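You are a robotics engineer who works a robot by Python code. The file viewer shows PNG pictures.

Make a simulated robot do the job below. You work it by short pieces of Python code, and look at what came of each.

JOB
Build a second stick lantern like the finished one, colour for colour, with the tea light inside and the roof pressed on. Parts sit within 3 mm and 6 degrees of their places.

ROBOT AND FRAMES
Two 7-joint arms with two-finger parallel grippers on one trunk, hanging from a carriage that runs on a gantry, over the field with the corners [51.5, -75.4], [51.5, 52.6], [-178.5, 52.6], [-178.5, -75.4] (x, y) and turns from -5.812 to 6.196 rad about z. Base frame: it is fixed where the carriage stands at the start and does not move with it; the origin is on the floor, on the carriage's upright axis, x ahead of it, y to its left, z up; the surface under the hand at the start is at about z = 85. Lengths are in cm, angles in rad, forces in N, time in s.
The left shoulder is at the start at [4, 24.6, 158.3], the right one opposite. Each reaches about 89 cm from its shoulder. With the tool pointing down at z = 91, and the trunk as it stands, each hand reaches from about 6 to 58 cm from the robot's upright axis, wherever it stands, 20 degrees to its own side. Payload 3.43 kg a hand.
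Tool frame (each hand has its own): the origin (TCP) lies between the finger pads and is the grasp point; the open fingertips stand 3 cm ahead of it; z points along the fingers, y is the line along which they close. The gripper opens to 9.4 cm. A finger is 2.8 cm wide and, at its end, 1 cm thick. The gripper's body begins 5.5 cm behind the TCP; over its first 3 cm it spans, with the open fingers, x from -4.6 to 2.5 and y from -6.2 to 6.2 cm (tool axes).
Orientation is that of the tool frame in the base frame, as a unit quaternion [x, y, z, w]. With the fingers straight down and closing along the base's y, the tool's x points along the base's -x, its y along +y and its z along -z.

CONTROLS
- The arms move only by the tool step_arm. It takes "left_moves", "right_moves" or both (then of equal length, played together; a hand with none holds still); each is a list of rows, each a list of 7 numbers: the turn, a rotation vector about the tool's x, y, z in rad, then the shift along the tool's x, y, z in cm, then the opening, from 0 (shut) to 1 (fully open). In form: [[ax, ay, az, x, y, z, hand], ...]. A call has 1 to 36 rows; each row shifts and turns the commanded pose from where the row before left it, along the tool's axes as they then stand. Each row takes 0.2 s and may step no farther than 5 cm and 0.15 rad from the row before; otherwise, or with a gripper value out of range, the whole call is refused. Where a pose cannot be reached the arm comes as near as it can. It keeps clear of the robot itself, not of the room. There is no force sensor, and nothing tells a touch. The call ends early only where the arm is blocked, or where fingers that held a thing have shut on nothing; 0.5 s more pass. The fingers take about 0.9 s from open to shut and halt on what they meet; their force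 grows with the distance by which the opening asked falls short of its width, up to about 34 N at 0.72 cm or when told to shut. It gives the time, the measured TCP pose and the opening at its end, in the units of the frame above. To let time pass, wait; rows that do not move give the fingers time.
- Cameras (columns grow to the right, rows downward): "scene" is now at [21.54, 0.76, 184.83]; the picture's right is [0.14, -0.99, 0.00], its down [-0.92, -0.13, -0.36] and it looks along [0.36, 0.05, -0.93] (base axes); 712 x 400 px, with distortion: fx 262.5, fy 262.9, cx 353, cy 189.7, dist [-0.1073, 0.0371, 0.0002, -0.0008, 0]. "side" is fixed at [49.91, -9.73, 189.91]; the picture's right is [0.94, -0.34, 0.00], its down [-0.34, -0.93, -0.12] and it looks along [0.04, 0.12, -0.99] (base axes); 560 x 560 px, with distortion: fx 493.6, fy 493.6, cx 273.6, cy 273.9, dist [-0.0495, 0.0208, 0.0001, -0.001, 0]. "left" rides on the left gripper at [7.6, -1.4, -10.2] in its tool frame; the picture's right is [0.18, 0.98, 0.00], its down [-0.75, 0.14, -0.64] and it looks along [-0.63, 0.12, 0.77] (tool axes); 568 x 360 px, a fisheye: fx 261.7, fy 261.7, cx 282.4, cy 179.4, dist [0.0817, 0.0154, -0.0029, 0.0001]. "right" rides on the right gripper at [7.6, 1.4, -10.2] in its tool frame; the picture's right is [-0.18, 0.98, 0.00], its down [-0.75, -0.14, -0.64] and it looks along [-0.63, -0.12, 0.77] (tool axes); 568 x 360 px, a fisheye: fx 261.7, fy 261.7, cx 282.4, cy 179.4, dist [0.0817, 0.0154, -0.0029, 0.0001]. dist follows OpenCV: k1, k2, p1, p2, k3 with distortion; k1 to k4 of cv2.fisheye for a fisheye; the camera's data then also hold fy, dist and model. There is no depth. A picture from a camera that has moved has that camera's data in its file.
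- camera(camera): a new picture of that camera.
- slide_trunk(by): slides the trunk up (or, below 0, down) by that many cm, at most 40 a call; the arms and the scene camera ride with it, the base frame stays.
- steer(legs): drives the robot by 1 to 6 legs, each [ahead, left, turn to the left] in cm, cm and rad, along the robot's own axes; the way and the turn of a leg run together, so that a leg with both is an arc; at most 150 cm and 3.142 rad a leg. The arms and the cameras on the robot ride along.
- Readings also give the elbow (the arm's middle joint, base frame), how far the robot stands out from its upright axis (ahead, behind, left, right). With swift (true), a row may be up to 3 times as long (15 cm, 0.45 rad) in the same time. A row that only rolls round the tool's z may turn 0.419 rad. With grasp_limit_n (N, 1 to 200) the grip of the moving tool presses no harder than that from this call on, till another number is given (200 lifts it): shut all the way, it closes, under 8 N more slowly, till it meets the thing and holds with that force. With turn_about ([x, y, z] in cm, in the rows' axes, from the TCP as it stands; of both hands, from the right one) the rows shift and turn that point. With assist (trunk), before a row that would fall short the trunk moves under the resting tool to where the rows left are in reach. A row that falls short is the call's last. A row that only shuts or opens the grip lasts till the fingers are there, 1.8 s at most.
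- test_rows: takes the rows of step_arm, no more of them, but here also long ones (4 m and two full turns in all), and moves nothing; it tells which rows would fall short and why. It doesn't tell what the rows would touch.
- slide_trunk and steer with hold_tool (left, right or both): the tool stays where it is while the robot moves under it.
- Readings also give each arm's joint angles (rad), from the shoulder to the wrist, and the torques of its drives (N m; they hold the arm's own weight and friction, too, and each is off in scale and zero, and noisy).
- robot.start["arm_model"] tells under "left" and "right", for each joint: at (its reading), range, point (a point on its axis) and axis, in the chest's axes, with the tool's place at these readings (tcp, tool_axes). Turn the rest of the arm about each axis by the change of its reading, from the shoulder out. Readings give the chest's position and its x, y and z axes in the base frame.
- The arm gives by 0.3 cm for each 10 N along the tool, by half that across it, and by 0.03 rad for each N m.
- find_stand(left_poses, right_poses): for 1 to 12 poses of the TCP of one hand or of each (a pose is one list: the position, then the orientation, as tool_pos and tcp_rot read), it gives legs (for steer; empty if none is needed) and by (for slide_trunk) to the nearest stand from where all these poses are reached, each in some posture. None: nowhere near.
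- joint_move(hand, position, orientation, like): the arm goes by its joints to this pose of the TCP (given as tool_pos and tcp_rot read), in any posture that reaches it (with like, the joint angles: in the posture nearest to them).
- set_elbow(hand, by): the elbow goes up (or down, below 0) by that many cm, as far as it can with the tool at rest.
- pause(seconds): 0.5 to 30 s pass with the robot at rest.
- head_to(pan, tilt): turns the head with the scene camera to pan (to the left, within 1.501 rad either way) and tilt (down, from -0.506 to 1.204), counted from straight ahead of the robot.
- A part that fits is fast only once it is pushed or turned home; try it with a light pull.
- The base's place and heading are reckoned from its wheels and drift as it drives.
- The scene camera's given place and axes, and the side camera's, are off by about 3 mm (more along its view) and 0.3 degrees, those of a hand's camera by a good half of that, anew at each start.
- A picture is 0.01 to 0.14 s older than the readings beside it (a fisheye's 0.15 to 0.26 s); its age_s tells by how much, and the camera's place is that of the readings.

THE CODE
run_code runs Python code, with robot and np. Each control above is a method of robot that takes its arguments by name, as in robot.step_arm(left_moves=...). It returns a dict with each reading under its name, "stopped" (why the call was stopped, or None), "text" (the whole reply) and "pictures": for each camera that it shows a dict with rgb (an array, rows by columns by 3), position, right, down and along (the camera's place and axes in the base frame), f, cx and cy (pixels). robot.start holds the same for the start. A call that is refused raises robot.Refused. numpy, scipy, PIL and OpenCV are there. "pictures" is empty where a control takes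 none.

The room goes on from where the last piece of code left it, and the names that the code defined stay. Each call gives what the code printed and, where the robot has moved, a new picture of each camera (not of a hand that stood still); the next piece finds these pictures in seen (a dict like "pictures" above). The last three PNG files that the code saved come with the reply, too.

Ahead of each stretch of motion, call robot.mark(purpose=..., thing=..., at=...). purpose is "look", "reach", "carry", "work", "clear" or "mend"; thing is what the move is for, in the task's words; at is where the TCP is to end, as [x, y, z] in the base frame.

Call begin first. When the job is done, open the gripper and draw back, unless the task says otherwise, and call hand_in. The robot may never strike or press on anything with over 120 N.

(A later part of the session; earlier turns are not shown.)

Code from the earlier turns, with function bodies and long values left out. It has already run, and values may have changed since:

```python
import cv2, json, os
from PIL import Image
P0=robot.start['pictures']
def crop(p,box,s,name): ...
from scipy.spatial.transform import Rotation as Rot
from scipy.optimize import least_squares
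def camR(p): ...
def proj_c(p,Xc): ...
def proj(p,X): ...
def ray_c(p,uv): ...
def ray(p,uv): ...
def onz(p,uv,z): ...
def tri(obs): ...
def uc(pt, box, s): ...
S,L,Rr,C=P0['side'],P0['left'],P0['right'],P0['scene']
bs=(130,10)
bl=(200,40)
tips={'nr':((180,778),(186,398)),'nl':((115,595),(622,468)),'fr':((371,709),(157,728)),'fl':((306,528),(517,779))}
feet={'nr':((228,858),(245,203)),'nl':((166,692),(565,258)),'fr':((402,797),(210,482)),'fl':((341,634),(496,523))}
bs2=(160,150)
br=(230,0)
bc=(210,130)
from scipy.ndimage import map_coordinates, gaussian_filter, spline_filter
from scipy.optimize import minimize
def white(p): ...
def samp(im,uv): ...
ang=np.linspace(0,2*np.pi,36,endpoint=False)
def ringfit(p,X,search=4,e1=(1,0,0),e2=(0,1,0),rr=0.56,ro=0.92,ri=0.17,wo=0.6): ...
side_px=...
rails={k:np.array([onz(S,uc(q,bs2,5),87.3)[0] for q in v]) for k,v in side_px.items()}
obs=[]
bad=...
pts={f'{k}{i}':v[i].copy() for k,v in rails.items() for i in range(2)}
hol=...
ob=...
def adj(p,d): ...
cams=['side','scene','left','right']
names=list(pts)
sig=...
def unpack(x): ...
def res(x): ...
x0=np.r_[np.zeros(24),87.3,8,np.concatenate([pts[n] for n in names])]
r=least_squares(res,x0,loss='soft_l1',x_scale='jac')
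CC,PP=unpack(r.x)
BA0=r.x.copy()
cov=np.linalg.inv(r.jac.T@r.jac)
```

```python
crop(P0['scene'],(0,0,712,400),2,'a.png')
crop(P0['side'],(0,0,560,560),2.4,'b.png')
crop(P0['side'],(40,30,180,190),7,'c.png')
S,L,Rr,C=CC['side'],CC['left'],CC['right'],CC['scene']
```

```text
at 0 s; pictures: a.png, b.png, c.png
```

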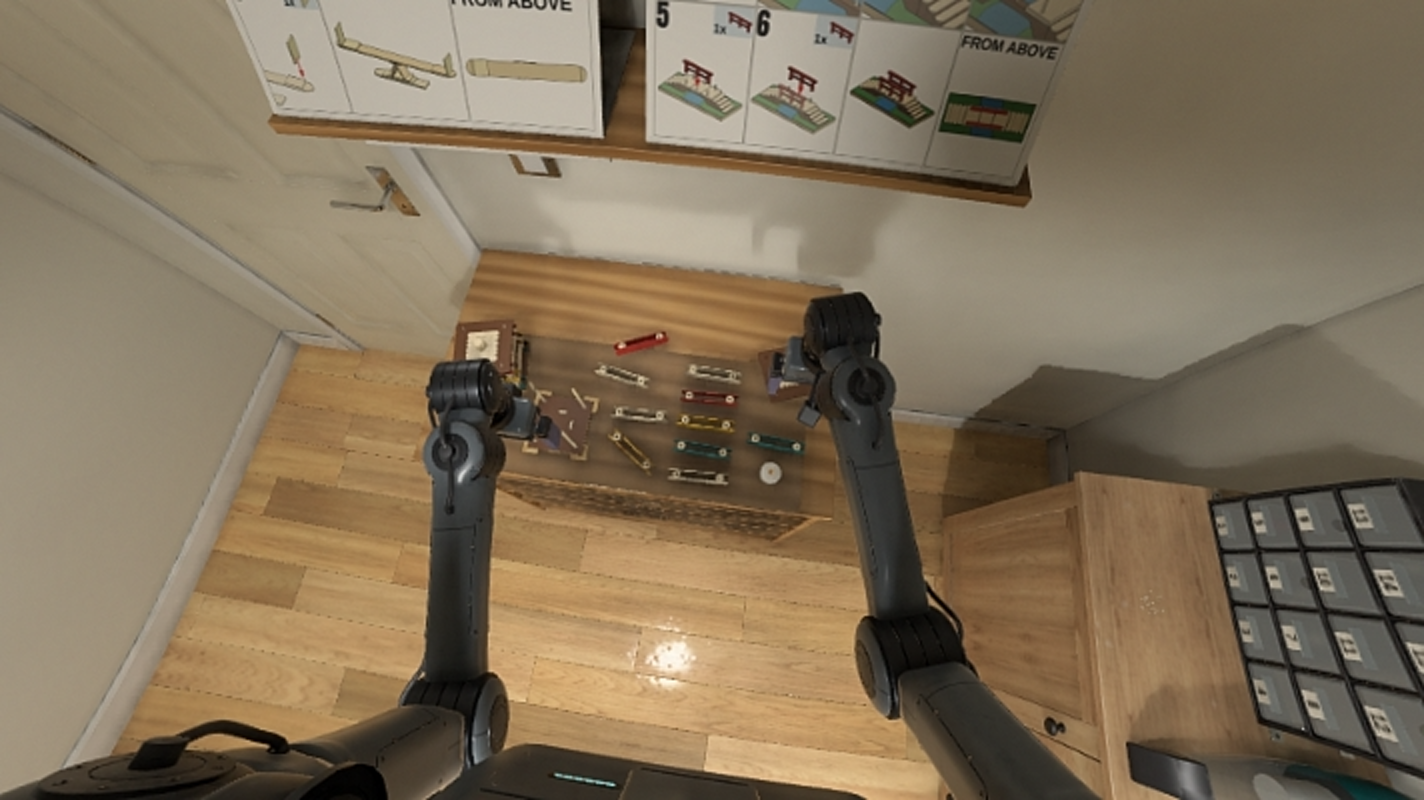

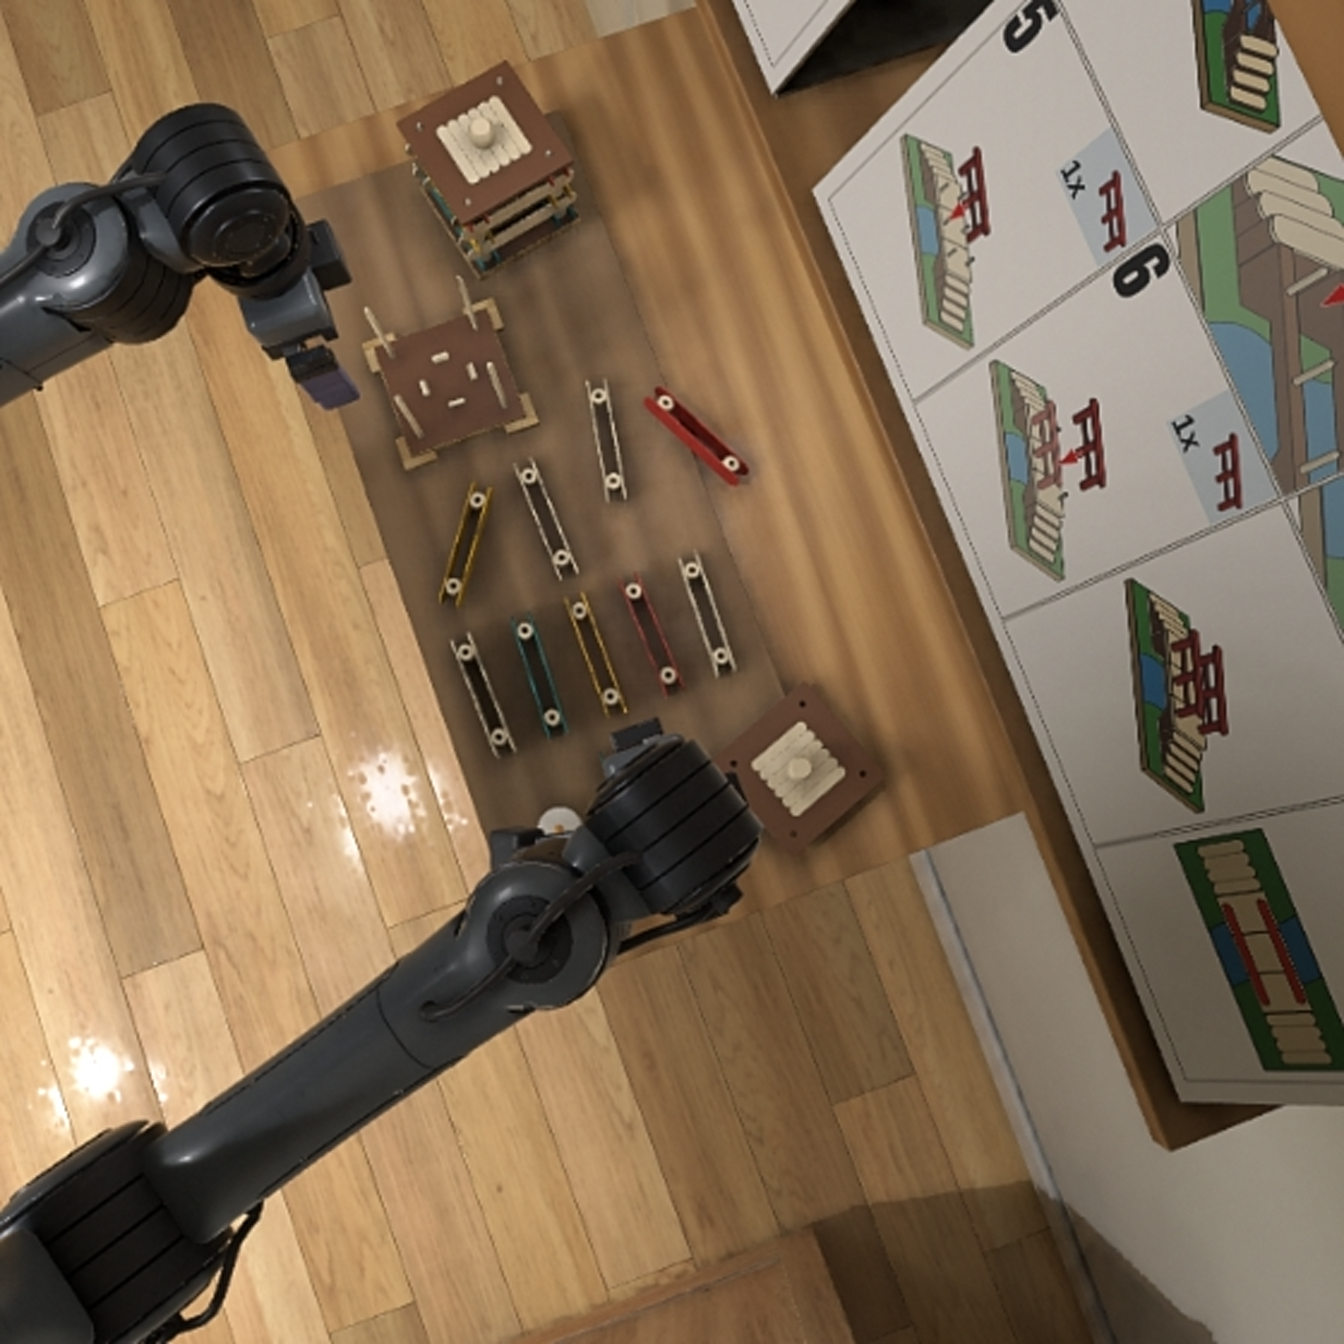

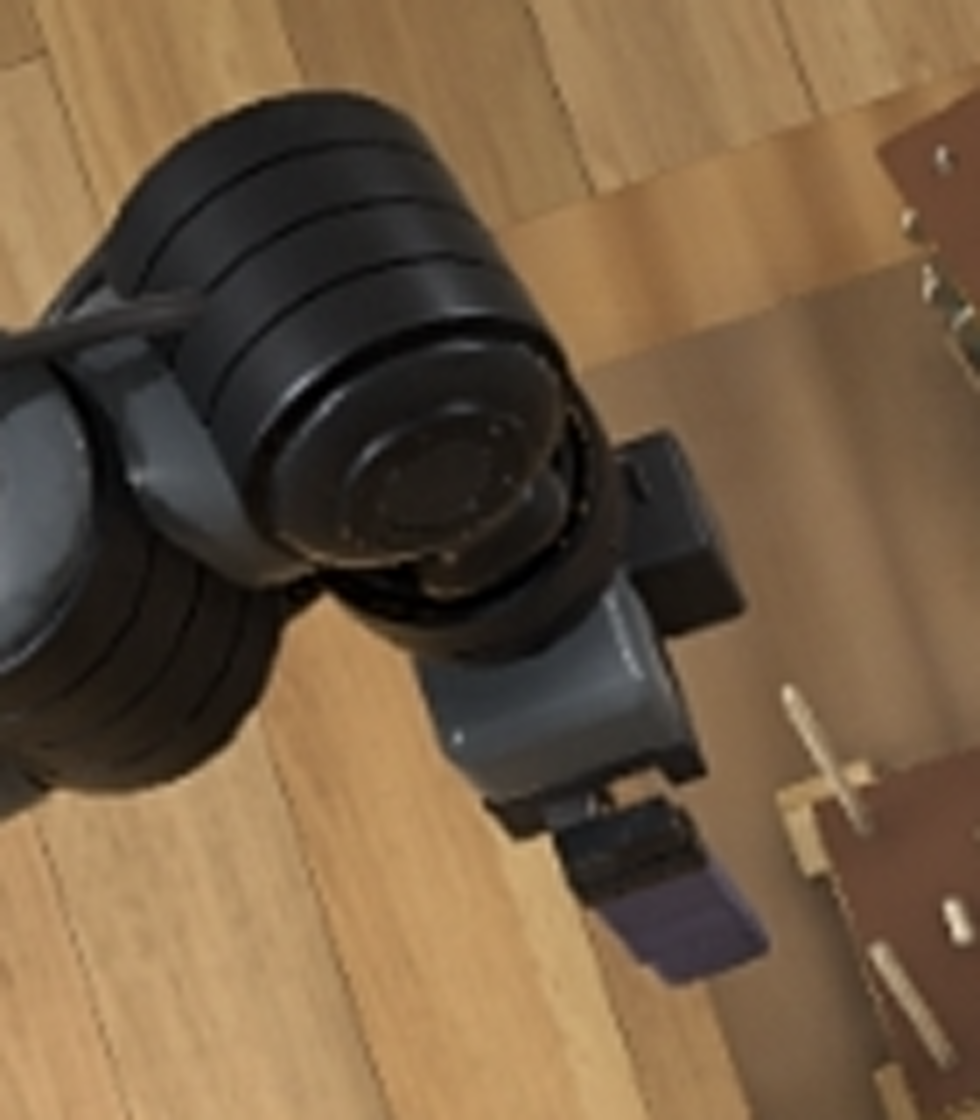

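```python
def onplane(p,uv,n,X0):
    d=ray(p,uv); n=np.array(n,float); t=((np.array(X0)-p['position'])@n)/(d@n); return p['position']+d*t[:,None]
print('box',onplane(S,[uc(q,(40,30),7) for q in [(668,430),(715,542),(745,607)]],(1,0,0),(42.9,0,0))-[38.3,31.9,108.1])
print('shelf corner',tri([(S,uc((1172,1148),(0,0),2.4)),(C,uc((1032,197),(0,0),2))]),tri([(S,uc((1152,1138),(0,0),2.4)),(C,uc((1024,207),(0,0),2))]))
print('card',tri([(S,uc((814,190),(0,0),2.4)),(C,uc((647,141),(0,0),2))]))
print('cab',tri([(S,uc((815,1230),(0,0),2.4)),(C,uc((1078,473),(0,0),2))]))
print('table corner',onz(S,uc((1025,812),(0,0),2.4),85.8))
print('model roof',onz(S,[uc(q,(160,20),10) for q in [(505,50),(790,467),(322,735),(52,315)]],96.7))
print('model tips',onz(S,[uc(q,(160,20),10) for q in [(482,128),(684,433),(349,637),(145,320)]],97.3))
print('model corner',tri([(S,uc((322,735),(160,20),10)),(L,uc((680,840),(200,40),5))]), 'tip',tri([(S,uc((349,637),(160,20),10)),(L,uc((737,893),(200,40),5))]))
print('tea',[onz(C,uc((876,531),bc,5),z) for z in (87.3,87.8)], tri([(C,uc((877,528),bc,5)),(S,uc((365,976),bs2,5)),(L,uc((10,232),(0,20),5))]))
# base plate corners, bracket corners, tabs
for n,a,b in [('nr',(205,897),(193,147)),('nl',(131,674),(632,220)),('fl',(365,593),(535,570)),('fr',(441,816),(161,517)),('bnr',(195,922),(163,98)),('bnl',(105,662),(675,186)),('bfl',(377,570),(553,596)),('bfr',(471,826),(127,531)),
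 ('tab n',(233,755),(394,304)),('tab l',(267,690),(467,398)),('tab f',(333,720),(365,461)),('tab r',(300,787),(290,368))]:
    print(n,*tri([(S,uc(a,bs,5)),(L,uc(b,bl,5))]))
print('knob',tri([(S,uc((866,851),bs2,5)),(Rr,uc((515,594),(240,70),9)),(L,uc((172,778),(0,20),5))]))
print('roof corners',onz(Rr,[uc(q,(240,70),9) for q in [(645,118),(920,630),(405,870),(80,433)]],86.5))
def rail_lines(a,b,h=1.8,w=0.95,Lh=5.7):
    c=(a+b)/2; e=(a-b)/np.linalg.norm(a-b); z=np.array([0,0,1.]); n=np.cross(z,e); r=h/2
    t=np.linspace(-np.pi/2,np.pi/2,12)
    prof=np.r_[np.c_[Lh-r+r*np.cos(t),-r+r*np.sin(t)],np.c_[-(Lh-r)-r*np.cos(t),-r-r*np.sin(t)]]; prof=np.r_[prof,prof[:1]]
    out=[c+s*w*n+np.outer(prof[:,0],e)+np.outer(prof[:,1],z) for s in (1,-1)]
    A=np.linspace(0,2*np.pi,25)
    for q in (a,b):
        for rr in (.75,.33): out.append(q+rr*(np.outer(np.cos(A),e)+np.outer(np.sin(A),n)))
    return out
def dens(l,n=6):
    l=np.array(l,float); return np.concatenate([np.linspace(l[i],l[i+1],n) for i in range(len(l)-1)])
def over(p,box,s,name,lines=(),col=(0,255,0),px=()):
    x0,y0,x1,y1=box
    c=cv2.resize(p['rgb'][y0:y1,x0:x1],None,fx=s,fy=s,interpolation=cv2.INTER_CUBIC).copy()
    for l in lines:
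        u=(proj(p,dens(l))-[x0,y0]+.5)*s-.5
        cv2.polylines(c,[np.round(u*16).astype(np.int32)],False,col,1,cv2.LINE_AA,4)
    for q in px:
        u=(np.array(q)-[x0,y0]+.5)*s-.5; cv2.circle(c,tuple(int(v) for v in np.round(u*16)),24,(255,0,255),-1,cv2.LINE_AA,4)
    Image.fromarray(c).save(name)
ll=sum([rail_lines(PP[k+'0'],PP[k+'1']) for k in rails],[])
over(L,(30,30,210,170),7,'a.png',ll)
over(Rr,(350,10,530,145),7,'b.png',ll)
```

```text
box [[ 4.6   1.32  9.42]
 [ 4.6  -0.63  7.68]
 [ 4.6  -1.48  6.02]]
shelf corner (array([ 65.14, -30.32, 139.81]), array([ 0.  , -0.15,  0.31,  0.12])) (array([ 64.96, -30.26, 138.28]), array([ 0.01, -0.2 ,  0.42,  0.17]))
card (array([ 66.28,  13.59, 139.87]), array([ 0.02,  0.2 , -0.36, -0.22]))
cab (array([ 48.82, -45.35, 101.61]), array([ -1.28,  21.38, -39.47, -16.06]))
table corner [[ 80.21 -21.54  85.8 ]]
model roof [[59.81 54.1  96.7 ]
 [62.19 43.33 96.7 ]
 [51.42 41.13 96.7 ]
 [49.21 51.75 96.7 ]]
model tips [[58.74 52.21 97.3 ]
 [60.36 44.43 97.3 ]
 [52.6  42.6  97.3 ]
 [50.95 50.58 97.3 ]]
model corner (array([51.42, 40.94, 96.92]), array([0.09, 0.32, 0.19, 0.1 ])) tip (array([52.6 , 42.72, 97.28]), array([-0.17, -0.47, -0.29, -0.15]))
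tea [array([[41.72, -8.81, 87.3 ]]), array([[41.62, -8.77, 87.8 ]])] (array([41.64, -8.72, 88.34]), array([-0.14,  0.23, -0.04,  0.12,  0.04,  0.15]))
nr [40.23 27.06 87.41] [ 0.05 -0.1  -0.03 -0.05]
nl [40.3  37.93 86.81] [-0.02  0.12  0.05  0.05]
fl [51.16 38.03 86.66] [-0.   -0.26 -0.14 -0.11]
fr [50.96 27.1  87.13] [ 0.12 -0.45 -0.21 -0.23]
bnr [39.3  26.2  86.98] [-0.34  0.56  0.18  0.31]
bnl [39.31 38.86 86.53] [-0.1   0.74  0.31  0.3 ]
bfl [51.99 38.8  86.65] [-0.   -0.03 -0.02 -0.01]
bfr [51.92 26.18 86.76] [-0.13  0.48  0.23  0.25]
tab n [43.35 32.48 87.66] [-0.07  0.27  0.11  0.12]
tab l [45.68 34.83 87.48] [-0.03  0.22  0.1   0.1 ]
tab f [47.94 32.5  87.64] [-0.02  0.1   0.05  0.05]
tab r [45.6  30.16 87.56] [-0.06  0.2   0.08  0.1 ]
knob (array([ 62.76, -11.06,  88.46]), array([ 0.57, -0.08,  0.09, -0.66, -0.23,  0.33]))
roof corners [[ 55.7   -7.79  86.5 ]
 [ 66.02  -4.05  86.5 ]
 [ 69.72 -14.21  86.5 ]
 [ 59.48 -17.97  86.5 ]]
at 0 s; pictures: a.png, b.png
```

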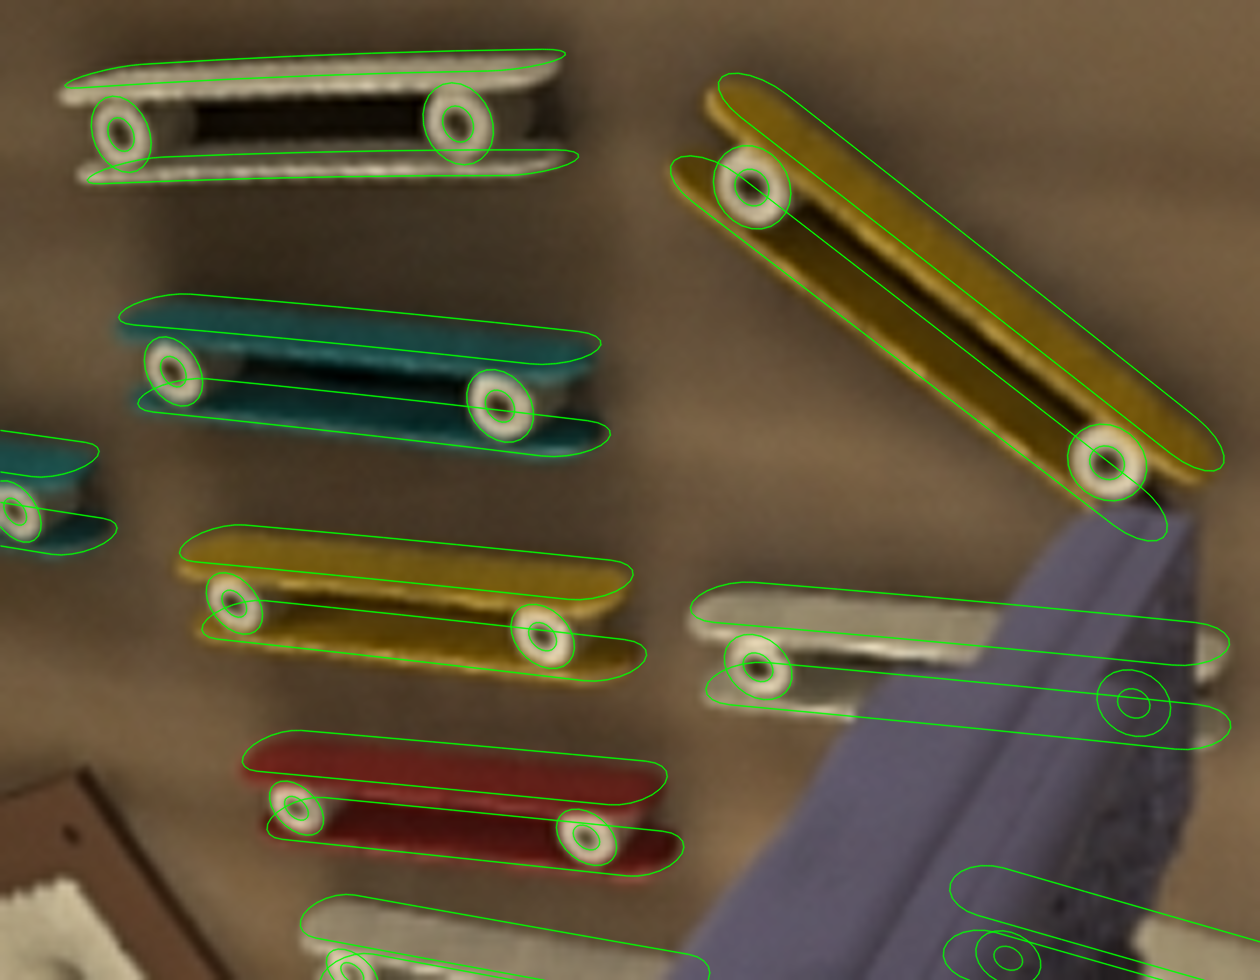

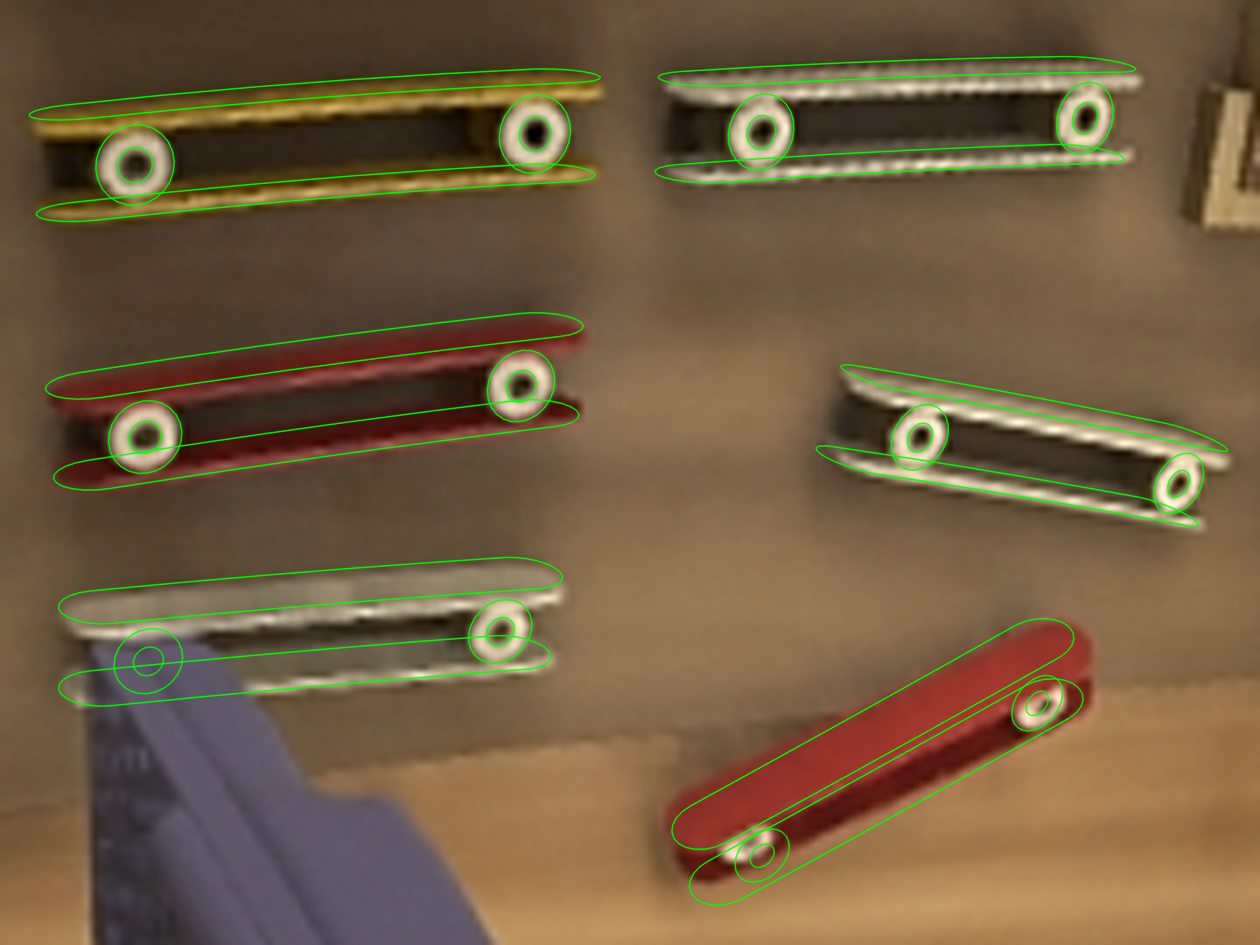

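```python
ims=[]
for p,box in ((S,(260,150,320,210)),(Rr,(440,85,515,145)),(C,(300,155,340,187)),(L,(175,180,235,225))):
    x0,y0,x1,y1=box; s=600//(x1-x0)
    c=cv2.resize(p['rgb'][y0:y1,x0:x1],None,fx=s,fy=s,interpolation=cv2.INTER_CUBIC); z=np.zeros((600,600,3),np.uint8); z[:c.shape[0],:c.shape[1]]=c; ims.append(z)
Image.fromarray(np.vstack([np.hstack(ims[:2]),np.hstack(ims[2:])])).save('a.png')
print(tri([(S,uc((586,89),bs2,5)),(Rr,uc((1074,445),br,4)),(C,uc((503,213),bc,5)),(L,uc((1031,917),(0,20),5))]))
print(tri([(S,uc((723,214),bs2,5)),(Rr,uc((906,521),br,4)),(C,uc((597,189),bc,5))]))
```

```text
(array([63.26, 23.52, 87.81]), array([ 0.32, -0.13,  0.05, -0.52,  0.37,  0.1 ,  0.03,  0.31]))
(array([67.01, 16.59, 86.55]), array([ 0.31,  0.07,  0.23, -0.19,  0.18,  0.05]))
at 0 s; pictures: a.png
```

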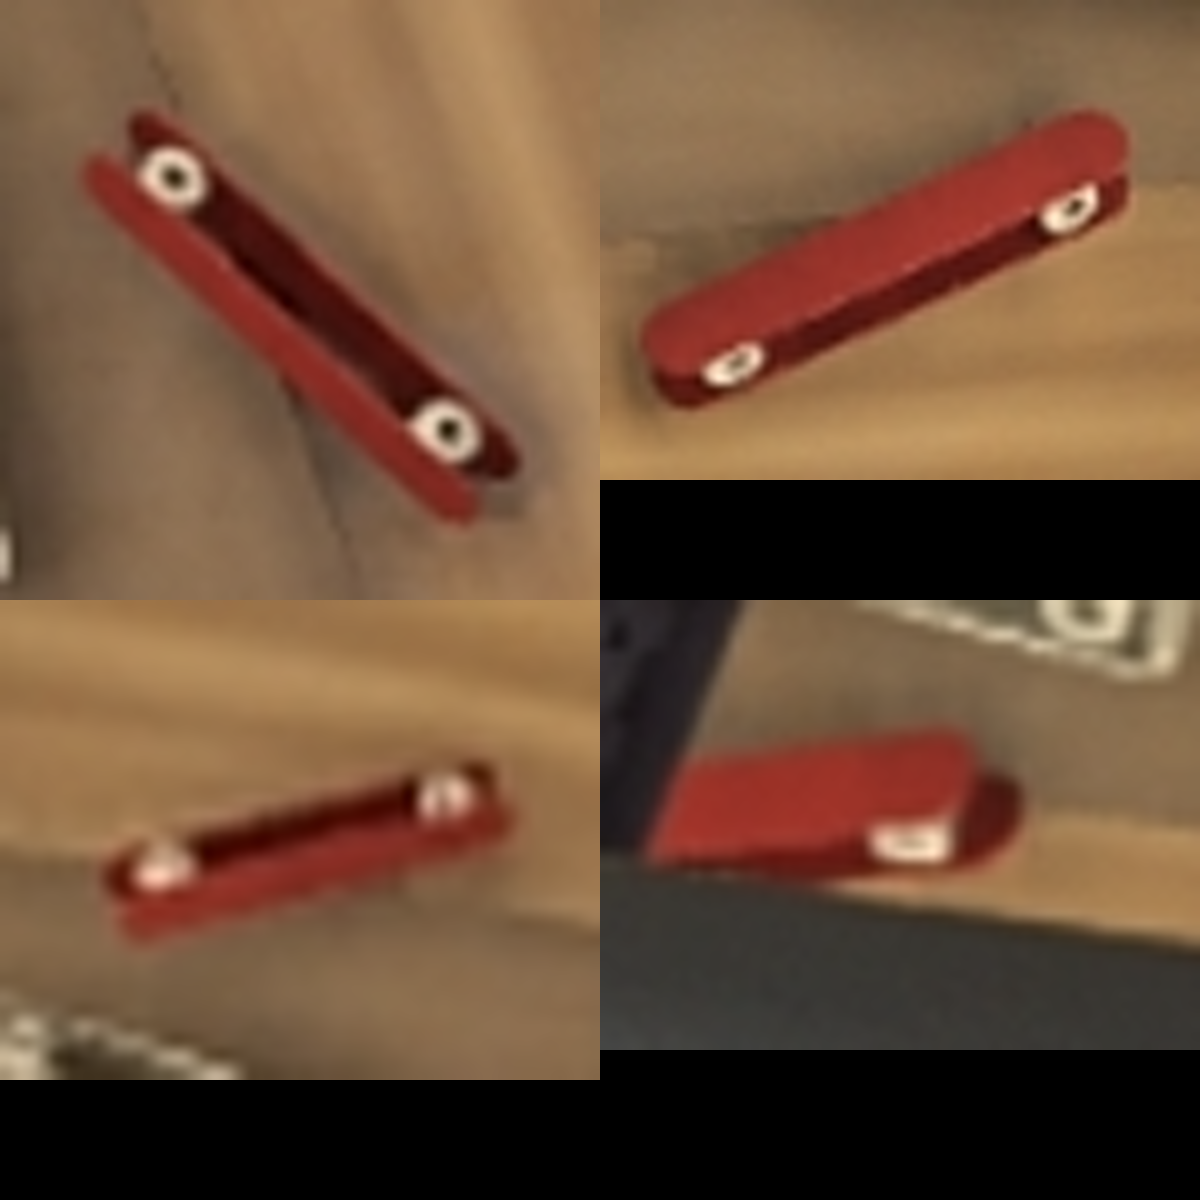

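```python
fl=onz(C,uc((945,520),(0,0),2),0)[0]; print('cabinet floor corner',fl, onplane(C,uc((1078,473),(0,0),2),(0,1,0),fl))
print('board edge',onz(S,[uc(q,(0,0),2.4) for q in [(562,113),(660,370),(720,530),(783,695)]],85.85))
AM=robot.start['arm_model']['left']
def fk(q):
    R=np.eye(3); t=np.zeros(3); P=[]
    for i in range(7):
        a=np.array(AM['axis'][i]); p=np.array(AM['point'][i]); P.append(R@p+t)
        Ri=Rot.from_rotvec(a/np.linalg.norm(a)*(q[i]-AM['at'][i])).as_matrix()
        t=R@(p-Ri@p)+t; R=R@Ri
    return R@np.array(AM['tcp'])+t, R@np.array(AM['tool_axes']).T, P
def Rpsi(psi):
    c,s=np.cos(np.radians(psi)),np.sin(np.radians(psi))
    return np.array([[c,s,0],[s,-c,0],[0,0,-1.]]).T
rng=np.array(AM['range'])
def ik(p,R,stand):
    x,y,h,dz=stand; Rz=Rot.from_euler('z',h).as_matrix()
    p=Rz.T@(np.array(p)-[x,y,158.3+dz]); R=Rz.T@R
    def f(q):
        a,b,_=fk(q); return np.r_[a-p,30*Rot.from_matrix(R.T@b).as_rotvec(),.3*(q[1]-.1),.3*q[4]]
    r=least_squares(f,AM['at'],bounds=(rng[:,0],rng[:,1])); P=fk(r.x)[2]
    return r.x,np.linalg.norm(r.fun[:6]),np.linalg.norm(P[5]-P[1])
Rt=Rot.from_euler('y',19,degrees=True).as_matrix()
tg={'tea':((41.6,-8.7,89.5),Rpsi(270)),'teaH':((41.6,-3,100),Rpsi(270)),'W1':((39.2,4.5,89.5),Rpsi(272)),'W1H':((40,10,102),Rpsi(250)),'R2':((66,20,89),Rt@Rpsi(298)),'roof':((62.8,-11,90),Rpsi(290)),
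'nH':((41.6,32.5,102),Rpsi(270)),'rH':((45.6,28.5,102),Rpsi(180)),'fL':((49.6,32.5,91),Rpsi(270)),'lL':((45.6,36.5,92),Rpsi(180))}
for stand in [(8,-10,-.44,-8),(11,-11,-.44,-8),(12,-12,-.44,-6),(9,-12,-.44,-11)]:
    print(stand)
    for k,(p,R) in tg.items():
        q,e,d=ik(p,R,stand); print('  ',k,q,round(e,2),round(d,1))
Q=lambda R:list(Rot.from_matrix(R).as_quat())
print(robot.find_stand(left_poses=[[float(v) for v in list(p)+Q(R)] for p,R in tg.values()]))
```

```text
cabinet floor corner [ 50.7  -80.45   0.  ] [[ 53.42 -80.45  71.71]]
board edge [[64.22 54.39 85.85]
 [64.08 27.22 85.85]
 [63.94 11.29 85.85]
 [63.92 -4.55 85.85]]
(8, -10, -0.44, -8)
   tea [-0.31  0.11 -0.32  1.74  0.   -1.42  2.35] 0.0 50.0
   teaH [-0.46  0.08 -0.15  2.13  0.01 -1.67  2.18] 0.0 39.3
   W1 [-0.58 -0.04  0.08  1.91 -0.04 -1.32  1.99] 0.0 45.6
   W1H [-0.63 -0.2   0.28  2.3   0.12 -1.64  1.2 ] 0.0 34.3
   R2 [ 0.36  0.28  0.52  0.8   0.01 -1.58  1.9 ] 0.0 66.9
   roof [ 0.24 -0.01 -0.05  1.17 -0.02 -1.4   2.42] 0.0 61.9
   nH [-0.1  -0.27  1.25  2.06  0.04 -1.77  0.71] 0.0 41.5
   rH [-0.15 -0.24  1.05  2.05  0.06 -1.77 -0.68] 0.0 41.6
   fL [-0.05 -0.1   1.11  1.59 -0.01 -1.48  0.9 ] 0.0 53.5
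   lL [-0.03 -0.11  1.27  1.63 -0.   -1.51 -0.83] 0.0 52.6
(11, -11, -0.44, -8)
   tea [-0.37  0.15 -0.37  1.8   0.01 -1.39  2.4 ] 0.0 48.5
   teaH [-0.56  0.11 -0.18  2.19 -0.   -1.63  2.22] 0.0 37.5
   W1 [-0.67 -0.04  0.07  1.95 -0.06 -1.28  2.02] 0.0 44.4
   W1H [-0.73 -0.27  0.29  2.35  0.14 -1.58  1.13] 0.0 32.9
   R2 [ 0.25  0.23  0.57  0.97  0.01 -1.63  1.88] 0.0 64.8
   roof [ 0.13 -0.01 -0.06  1.3  -0.02 -1.43  2.43] 0.0 59.6
   nH [-0.07 -0.32  1.36  2.09  0.03 -1.76  0.61] 0.0 40.7
   rH [-0.15 -0.3   1.14  2.09  0.06 -1.76 -0.78] 0.0 40.5
   fL [-0.06 -0.14  1.19  1.64 -0.01 -1.48  0.82] 0.0 52.4
   lL [-0.03 -0.15  1.36  1.66 -0.   -1.51 -0.92] 0.0 51.9
(12, -12, -0.44, -6)
   tea [-0.4   0.16 -0.37  1.76  0.01 -1.33  2.39] 0.0 49.6
   teaH [-0.6   0.11 -0.17  2.16 -0.   -1.56  2.21] 0.0 38.5
   W1 [-0.68 -0.03  0.09  1.9  -0.08 -1.21  2.03] 0.0 45.9
   W1H [-0.72 -0.35  0.36  2.3   0.11 -1.51  1.06] 0.0 34.3
   R2 [ 0.24  0.24  0.58  0.91  0.01 -1.57  1.86] 0.0 65.6
   roof [ 0.11 -0.   -0.05  1.27 -0.02 -1.38  2.43] 0.0 60.0
   nH [-0.05 -0.32  1.42  2.03  0.02 -1.71  0.56] 0.0 42.3
   rH [-0.13 -0.32  1.2   2.04  0.04 -1.7  -0.82] 0.0 41.9
   fL [-0.05 -0.13  1.23  1.57 -0.01 -1.43  0.79] 0.0 54.0
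   lL [-0.02 -0.13  1.4   1.59 -0.   -1.45 -0.96] 0.0 53.5
(9, -12, -0.44, -11)
   tea [-0.38  0.12 -0.29  1.88  0.   -1.48  2.32] 0.0 46.3
   teaH [-0.52  0.07 -0.11  2.25  0.01 -1.73  2.12] 0.0 35.7
   W1 [-0.65 -0.11  0.16  2.03 -0.03 -1.38  1.88] 0.0 42.2
   W1H [-0.66 -0.24  0.33  2.4   0.17 -1.71  1.08] 0.0 31.3
   R2 [ 0.28  0.27  0.57  0.99  0.   -1.7   1.87] 0.0 64.5
   roof [ 0.16 -0.   -0.02  1.35 -0.01 -1.51  2.39] 0.0 58.5
   nH [-0.07 -0.24  1.33  2.11  0.03 -1.86  0.64] 0.0 40.1
   rH [-0.12 -0.22  1.12  2.11  0.06 -1.86 -0.75] 0.0 39.9
   fL [-0.04 -0.1   1.17  1.67  0.   -1.57  0.84] 0.0 51.6
   lL [-0.02 -0.1   1.33  1.7   0.   -1.59 -0.89] 0.0 51.0
{'stopped': None, 'text': 'legs: [[30.0, -7.5, 0.0]]\nby: -10.0', 'legs': [[30.0, -7.5, 0.0]], 'by': -10.0, 'pictures': {}}
at 0 s; pictures: scene, side
```

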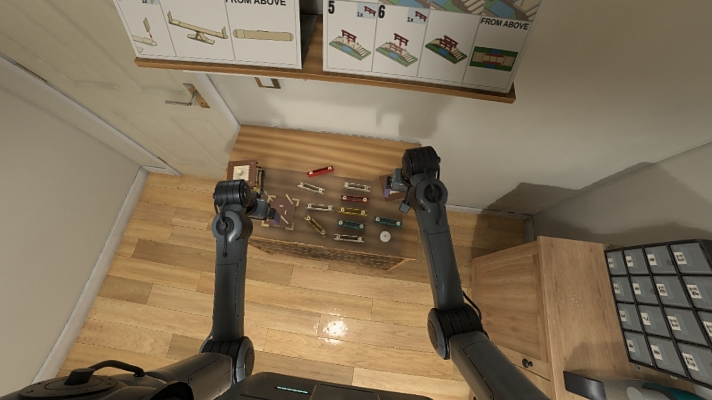

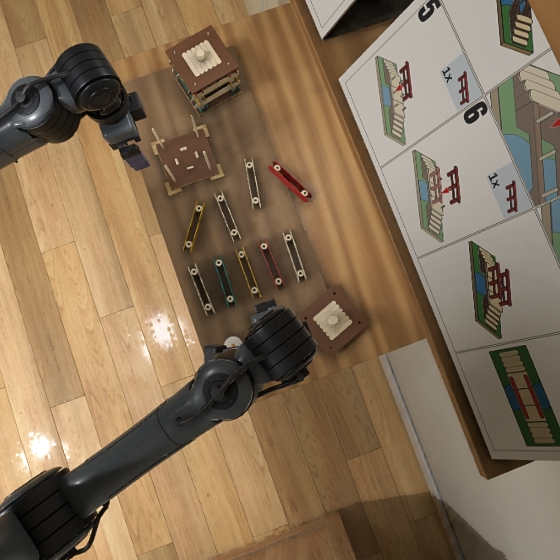

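```python
robot.mark(purpose="reach",thing="tea light",at=[41.6,-8.8,89.5])
r1=robot.steer(legs=[[12.7,-10.2,-0.3]]); print(r1['text'])
r2=robot.slide_trunk(by=-9); print(r2['text'])
```

```text
time: 1.7
left_tool_pos: [57.03, 7.49, 108.16]
left_tcp_rot: [0.149, 0.989, 0.001, 0.0]
left_finger_gap: 9.39
left_joint angles: [-0.12, -0.023, 0.202, 1.857, 0.016, -1.735, -0.22]
left_joint torques: [6.29, 1.14, -0.5, 12.52, -0.01, 0.02, 0.0]
left_elbow: [21.12, 10.74, 124.03]
right_tool_pos: [56.11, -36.97, 112.44]
right_tcp_rot: [0.148, 0.989, -0.001, 0.0]
right_finger_gap: 9.42
right_joint angles: [0.271, -0.082, -0.269, 1.506, -0.026, -1.789, 0.305]
right_joint torques: [16.8, -2.18, -0.11, 9.42, -0.12, 0.17, 0.11]
right_elbow: [19.89, -36.4, 126.82]
trunk travel left (down, up): [-73.6, 4.5]
robot x, y, heading: [11.2, -11.82, -0.296]
stands out: [55.2, 9.4, 38.1, 30.8]
chest position: [10.98, -11.84, 158.43]
chest axes: [[0.9561, -0.2929, 0.0001], [0.2929, 0.9561, -0.0002], [0.0, 0.0002, 1.0]]
head pan, tilt: [0.136, 1.201]
time: 3.3
left_tool_pos: [57.1, 7.37, 99.19]
left_tcp_rot: [0.149, 0.989, 0.001, 0.0]
left_finger_gap: 9.39
left_joint angles: [-0.122, -0.023, 0.204, 1.859, 0.016, -1.735, -0.22]
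left_joint torques: [5.73, 1.17, -0.5, 12.0, 0.02, 0.06, -0.06]
left_elbow: [20.74, 10.73, 115.48]
right_tool_pos: [56.04, -36.95, 103.33]
right_tcp_rot: [0.148, 0.989, -0.001, 0.0]
right_finger_gap: 9.42
right_joint angles: [0.271, -0.082, -0.269, 1.506, -0.023, -1.789, 0.304]
right_joint torques: [16.65, -2.36, -0.22, 8.72, -0.18, 0.2, 0.13]
right_elbow: [20.06, -36.63, 117.58]
trunk travel left (down, up): [-64.6, 13.5]
robot x, y, heading: [11.24, -11.85, -0.298]
stands out: [55.2, 9.4, 38.2, 30.8]
chest position: [11.03, -11.89, 149.28]
chest axes: [[0.956, -0.2933, 0.0001], [0.2933, 0.956, 0.0], [-0.0001, 0.0, 1.0]]
head pan, tilt: [0.136, 1.201]
at 3 s; pictures: scene, right, left, side
```

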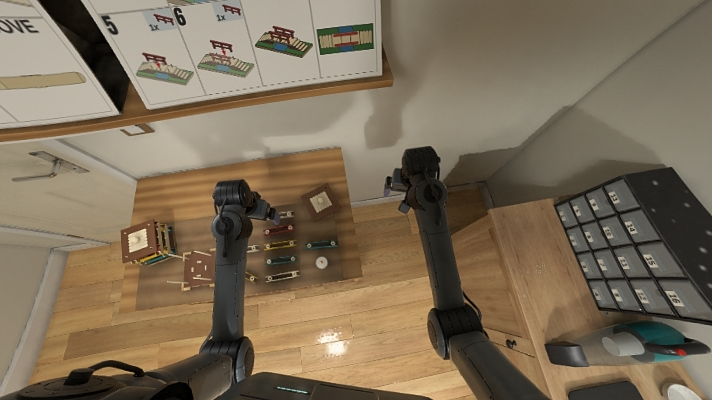

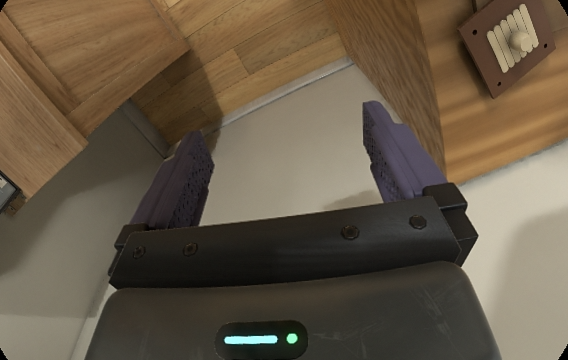

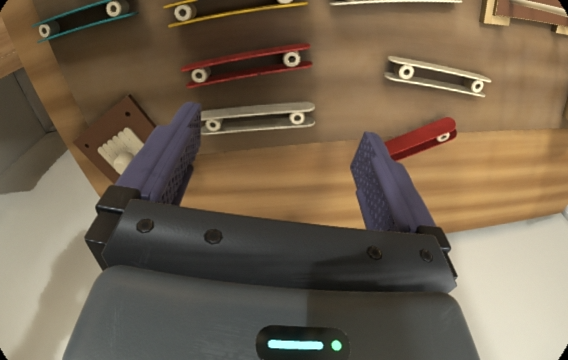

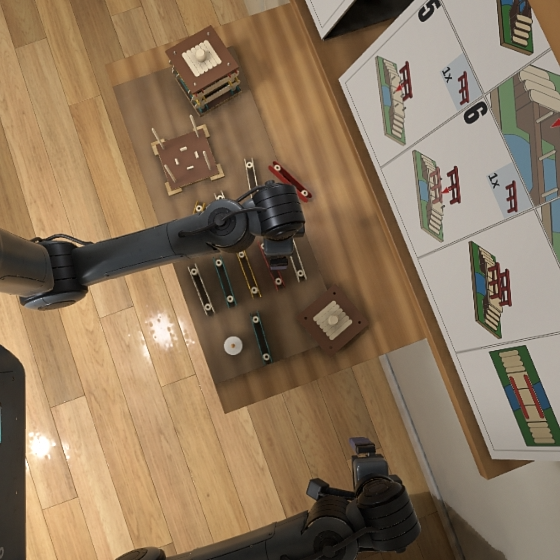

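```python
P1=dict(seen)
Rtc=camR(dict(right=[.1843,.9829,0],down=[-.7535,.1410,-.6422],along=[-.6312,.1186,.7666])); ptc=np.array([7.6,-1.4,-10.2])
RAIL={k:np.array([PP[k+'0'],PP[k+'1']]) for k in rails}
RAIL['R2']=np.array([[63.26,23.52,87.8],[67.01,16.59,86.55]])
def rings_seen(p,keys,thr=60,search=8):
    out=[]; h,w=p['rgb'].shape[:2]
    for k in keys:
        for i in range(2):
            c=proj(p,RAIL[k][i])[0]
            if 12<c[0]<w-12 and 10<c[1]<h-12:
                u,s=ringfit(p,RAIL[k][i],search=search,rr=.53,ro=.88)
                if s>thr: out.append((k,i,u,s,u-c))
    return out
def locate(p,oo,sp=.6,sr=.004):
    X=np.array([RAIL[o[0]][o[1]] for o in oo]); U=np.array([o[2] for o in oo])
    f=lambda d:np.r_[((proj(adj(p,d),X)-U)/.5).ravel(),d[:3]/sp,d[3:]/sr]
    r=least_squares(f,np.zeros(6),loss='soft_l1'); q=adj(p,r.x)
    print('cam shift',q['position']-p['position'],'rot deg',np.degrees(r.x[3:]),'res px',r.fun[:-6]*.5)
    return q
p=P1['left']; oo=rings_seen(p,[k for k in RAIL if k!='R2'])
for o in oo: print(o)
L1=locate(p,oo); print(p['position'],L1['position'], 'tcp from cam', p['position']-camR(p)@Rtc.T@ptc)
S1=adj(P1['side'],BA0[:6]); C1=adj(P1['scene'],BA0[6:12])
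A=np.linspace(0,2*np.pi,37)
def circle(c,r,e1=(1,0,0),e2=(0,1,0)): return np.array(c)+r*(np.outer(np.cos(A),e1)+np.outer(np.sin(A),e2))
tl=[circle((41.65,-8.75,z),1.9) for z in (85.85,87.65)]
over(S1,(215,305,285,370),12,'a.png',tl+rail_lines(*RAIL['T2']))
over(L,(0,35,50,95),14,'b.png',tl)
over(L1,(150,0,340,150),6,'c.png',sum([rail_lines(*RAIL[k],w=.87) for k in ('Y2','R1','W4')],[]))
```

```text
('W3', 0, array([477.35,  85.85]), np.float64(117.44672170847142), array([0.71, 1.05]))
('W3', 1, array([406.3 ,  71.79]), np.float64(130.77492730277953), array([0.99, 1.31]))
('Y2', 1, array([182.06,  12.33]), np.float64(101.18924092952484), array([0.56, 1.04]))
('R1', 0, array([291.4 ,  58.78]), np.float64(133.1881512882842), array([1.06, 1.23]))
('R1', 1, array([198.46,  75.17]), np.float64(102.21490482694196), array([0.77, 1.01]))
('W4', 0, array([296.8, 117.5]), np.float64(110.51329996190535), array([0.8 , 1.07]))
('W4', 1, array([212.33, 124.29]), np.float64(79.64949999703741), array([0.86, 0.66]))
('T2', 1, array([43.69, 30.33]), np.float64(84.25850020100542), array([0.17, 0.65]))
cam shift [-0.1  -0.07 -0.08] rot deg [-0.05  0.02 -0.01] res px [ 0.03  0.09 -0.07 -0.13  0.2  -0.13 -0.09 -0.11 -0.01 -0.    0.03 -0.01 -0.13  0.33  0.05  0.07]
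[ 49.26   8.41 109.47] [ 49.16   8.34 109.39] tcp from cam [56.93  7.52 99.27]
at 3 s; pictures: a.png, b.png, c.png
```

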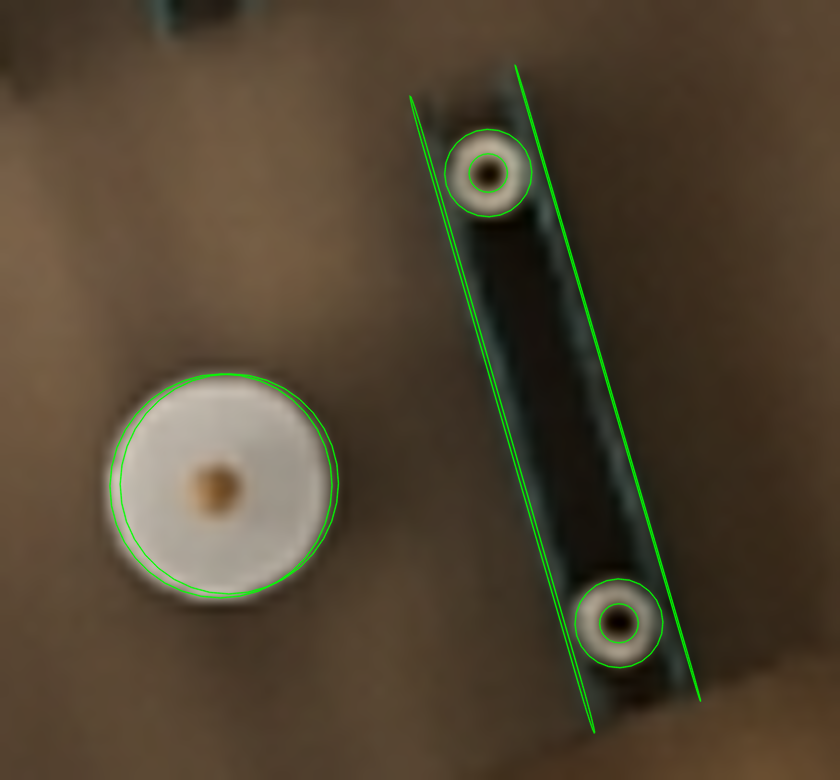

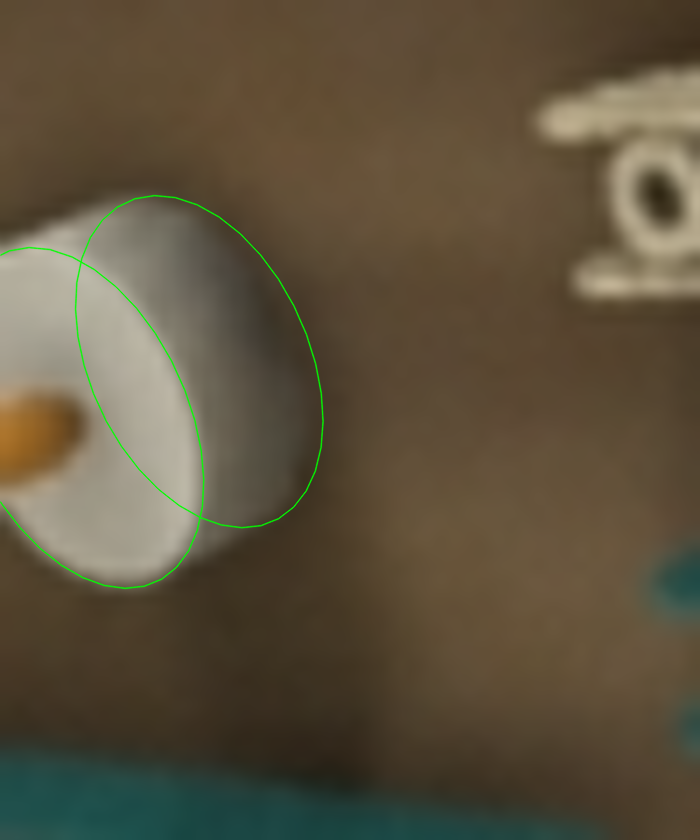

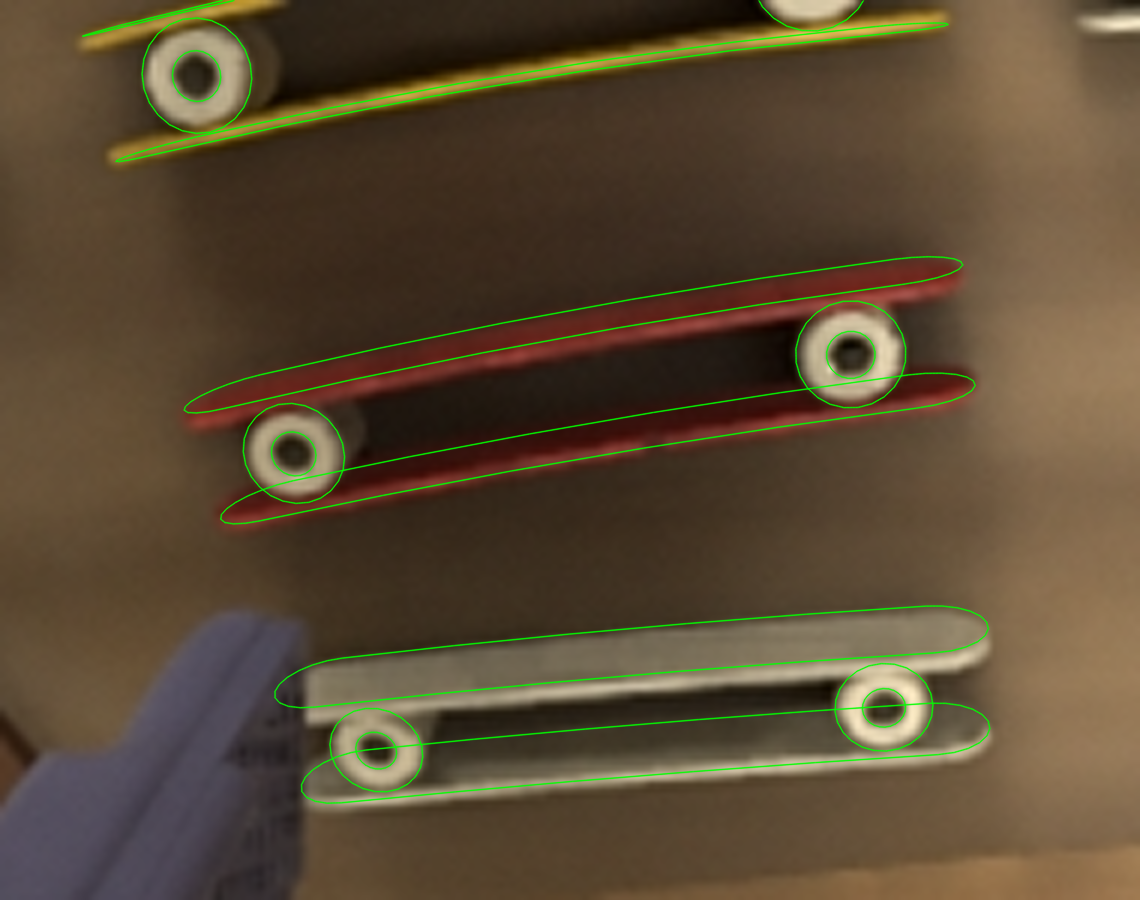

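```python
from scipy.spatial.transform import Slerp
cmd=dict(p=np.array([56.95,7.46,99.18]),R=Rpsi(180-np.degrees(.298)),g=1.0)
LOG=[]
def blend(pts,rad):
    pts=[np.array(q,float) for q in pts]; out=[pts[0]]
    if np.isscalar(rad): rad=[rad]*len(pts)
    for i in range(1,len(pts)-1):
        a,b,c=pts[i-1:i+2]; la,lc=np.linalg.norm(a-b),np.linalg.norm(c-b); r=rad[i-1]
        ra=min(r,la*(.9 if i==1 else .5)); rc=min(r,lc*(.9 if i==len(pts)-2 else .5))
        s=b+(a-b)/la*ra; e=b+(c-b)/lc*rc
        for t in np.linspace(0,1,12): out.append((1-t)**2*s+2*t*(1-t)*b+t*t*e)
    out.append(pts[-1]); return np.array(out)
def plan(wps,R=None,g=None,v=20,rad=4,rs=(0,1),gs=(0,.7),nmin=2):
    path=blend([cmd['p']]+list(wps),rad); s=np.r_[0,np.cumsum(np.linalg.norm(np.diff(path,axis=0),axis=1))]; Lp=max(s[-1],1e-6)
    R=cmd['R'] if R is None else R; g=cmd['g'] if g is None else g
    rv=Rot.from_matrix(cmd['R'].T@R).as_rotvec()
    for n in range(nmin,37):
        t=np.linspace(0,1,201); w=np.minimum(1,np.minimum(t,1-t)/min(.5,2.5/n)); u=np.r_[0,np.cumsum(w[1:]+w[:-1])]; u/=u[-1]
        uu=np.interp(np.arange(n+1)/n,t,u)
        fr=np.clip((uu-rs[0])/(rs[1]-rs[0]),0,1)
        if np.diff(uu).max()*Lp<=min(v*.2,4.9) and np.diff(fr).max()*np.linalg.norm(rv)<=.147: break
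    else: raise ValueError('too long')
    fg=np.clip((uu-gs[0])/(gs[1]-gs[0]),0,1)
    return [(np.array([np.interp(a*Lp,s,path[:,j]) for j in range(3)]),cmd['R']@Rot.from_rotvec(rv*b).as_matrix(),cmd['g']+(g-cmd['g'])*c) for a,b,c in zip(uu[1:],fr[1:],fg[1:])]
def torows(poses):
    p,R=cmd['p'],cmd['R']; rows=[]
    for q,Rq,g in poses:
        rows.append([float(x) for x in list(Rot.from_matrix(R.T@Rq).as_rotvec())+list(R.T@(q-p))+[np.clip(g,0,1)]]); p,R=q,Rq
    return rows
def report(r):
    Rm=Rot.from_quat(r['left_tcp_rot']).as_matrix()
    print('t',r['time'],'stopped',r['stopped'],'| cmd',cmd['p'],'read-cmd',np.array(r['left_tool_pos'])-cmd['p'],'rot err deg',np.degrees(Rot.from_matrix(Rm@cmd['R'].T).as_rotvec()),'gap',r['left_finger_gap'],'q',np.array(r['left_joint angles']),'chest z',r['chest position'][2])
def run(poses):
    global last
    r=robot.step_arm(left_moves=torows(poses),**run.kw); run.kw={}
    cmd['p'],cmd['R'],cmd['g']=poses[-1]; last=r
    LOG.append((dict(cmd),r)); report(r)
    if r['stopped']: print(r['text']); raise RuntimeError('stopped')
    return r
run.kw={}
def go(*a,**k): return run(plan(*a,**k))
ps=plan([(41.62,-8.77,97),(41.62,-8.77,93.5)],R=Rpsi(180),g=.62)
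print(len(ps),robot.test_rows(left_moves=torows(ps))['text'])
robot.mark(purpose="reach",thing="tea light",at=[41.6,-8.8,89.7])
r=run(ps); print(r['pictures'].keys())
```

```text
9 every row is in reach
t 5.5 stopped None | cmd [41.62 -8.77 93.5 ] read-cmd [-0.02 -0.02 -0.17] rot err deg [ 0.11  0.11 -0.11] gap 5.81 q [-0.3   0.17 -0.51  1.89  0.24 -1.55  0.6 ] chest z 149.27
dict_keys([])
at 6 s; pictures: scene, left, side
```

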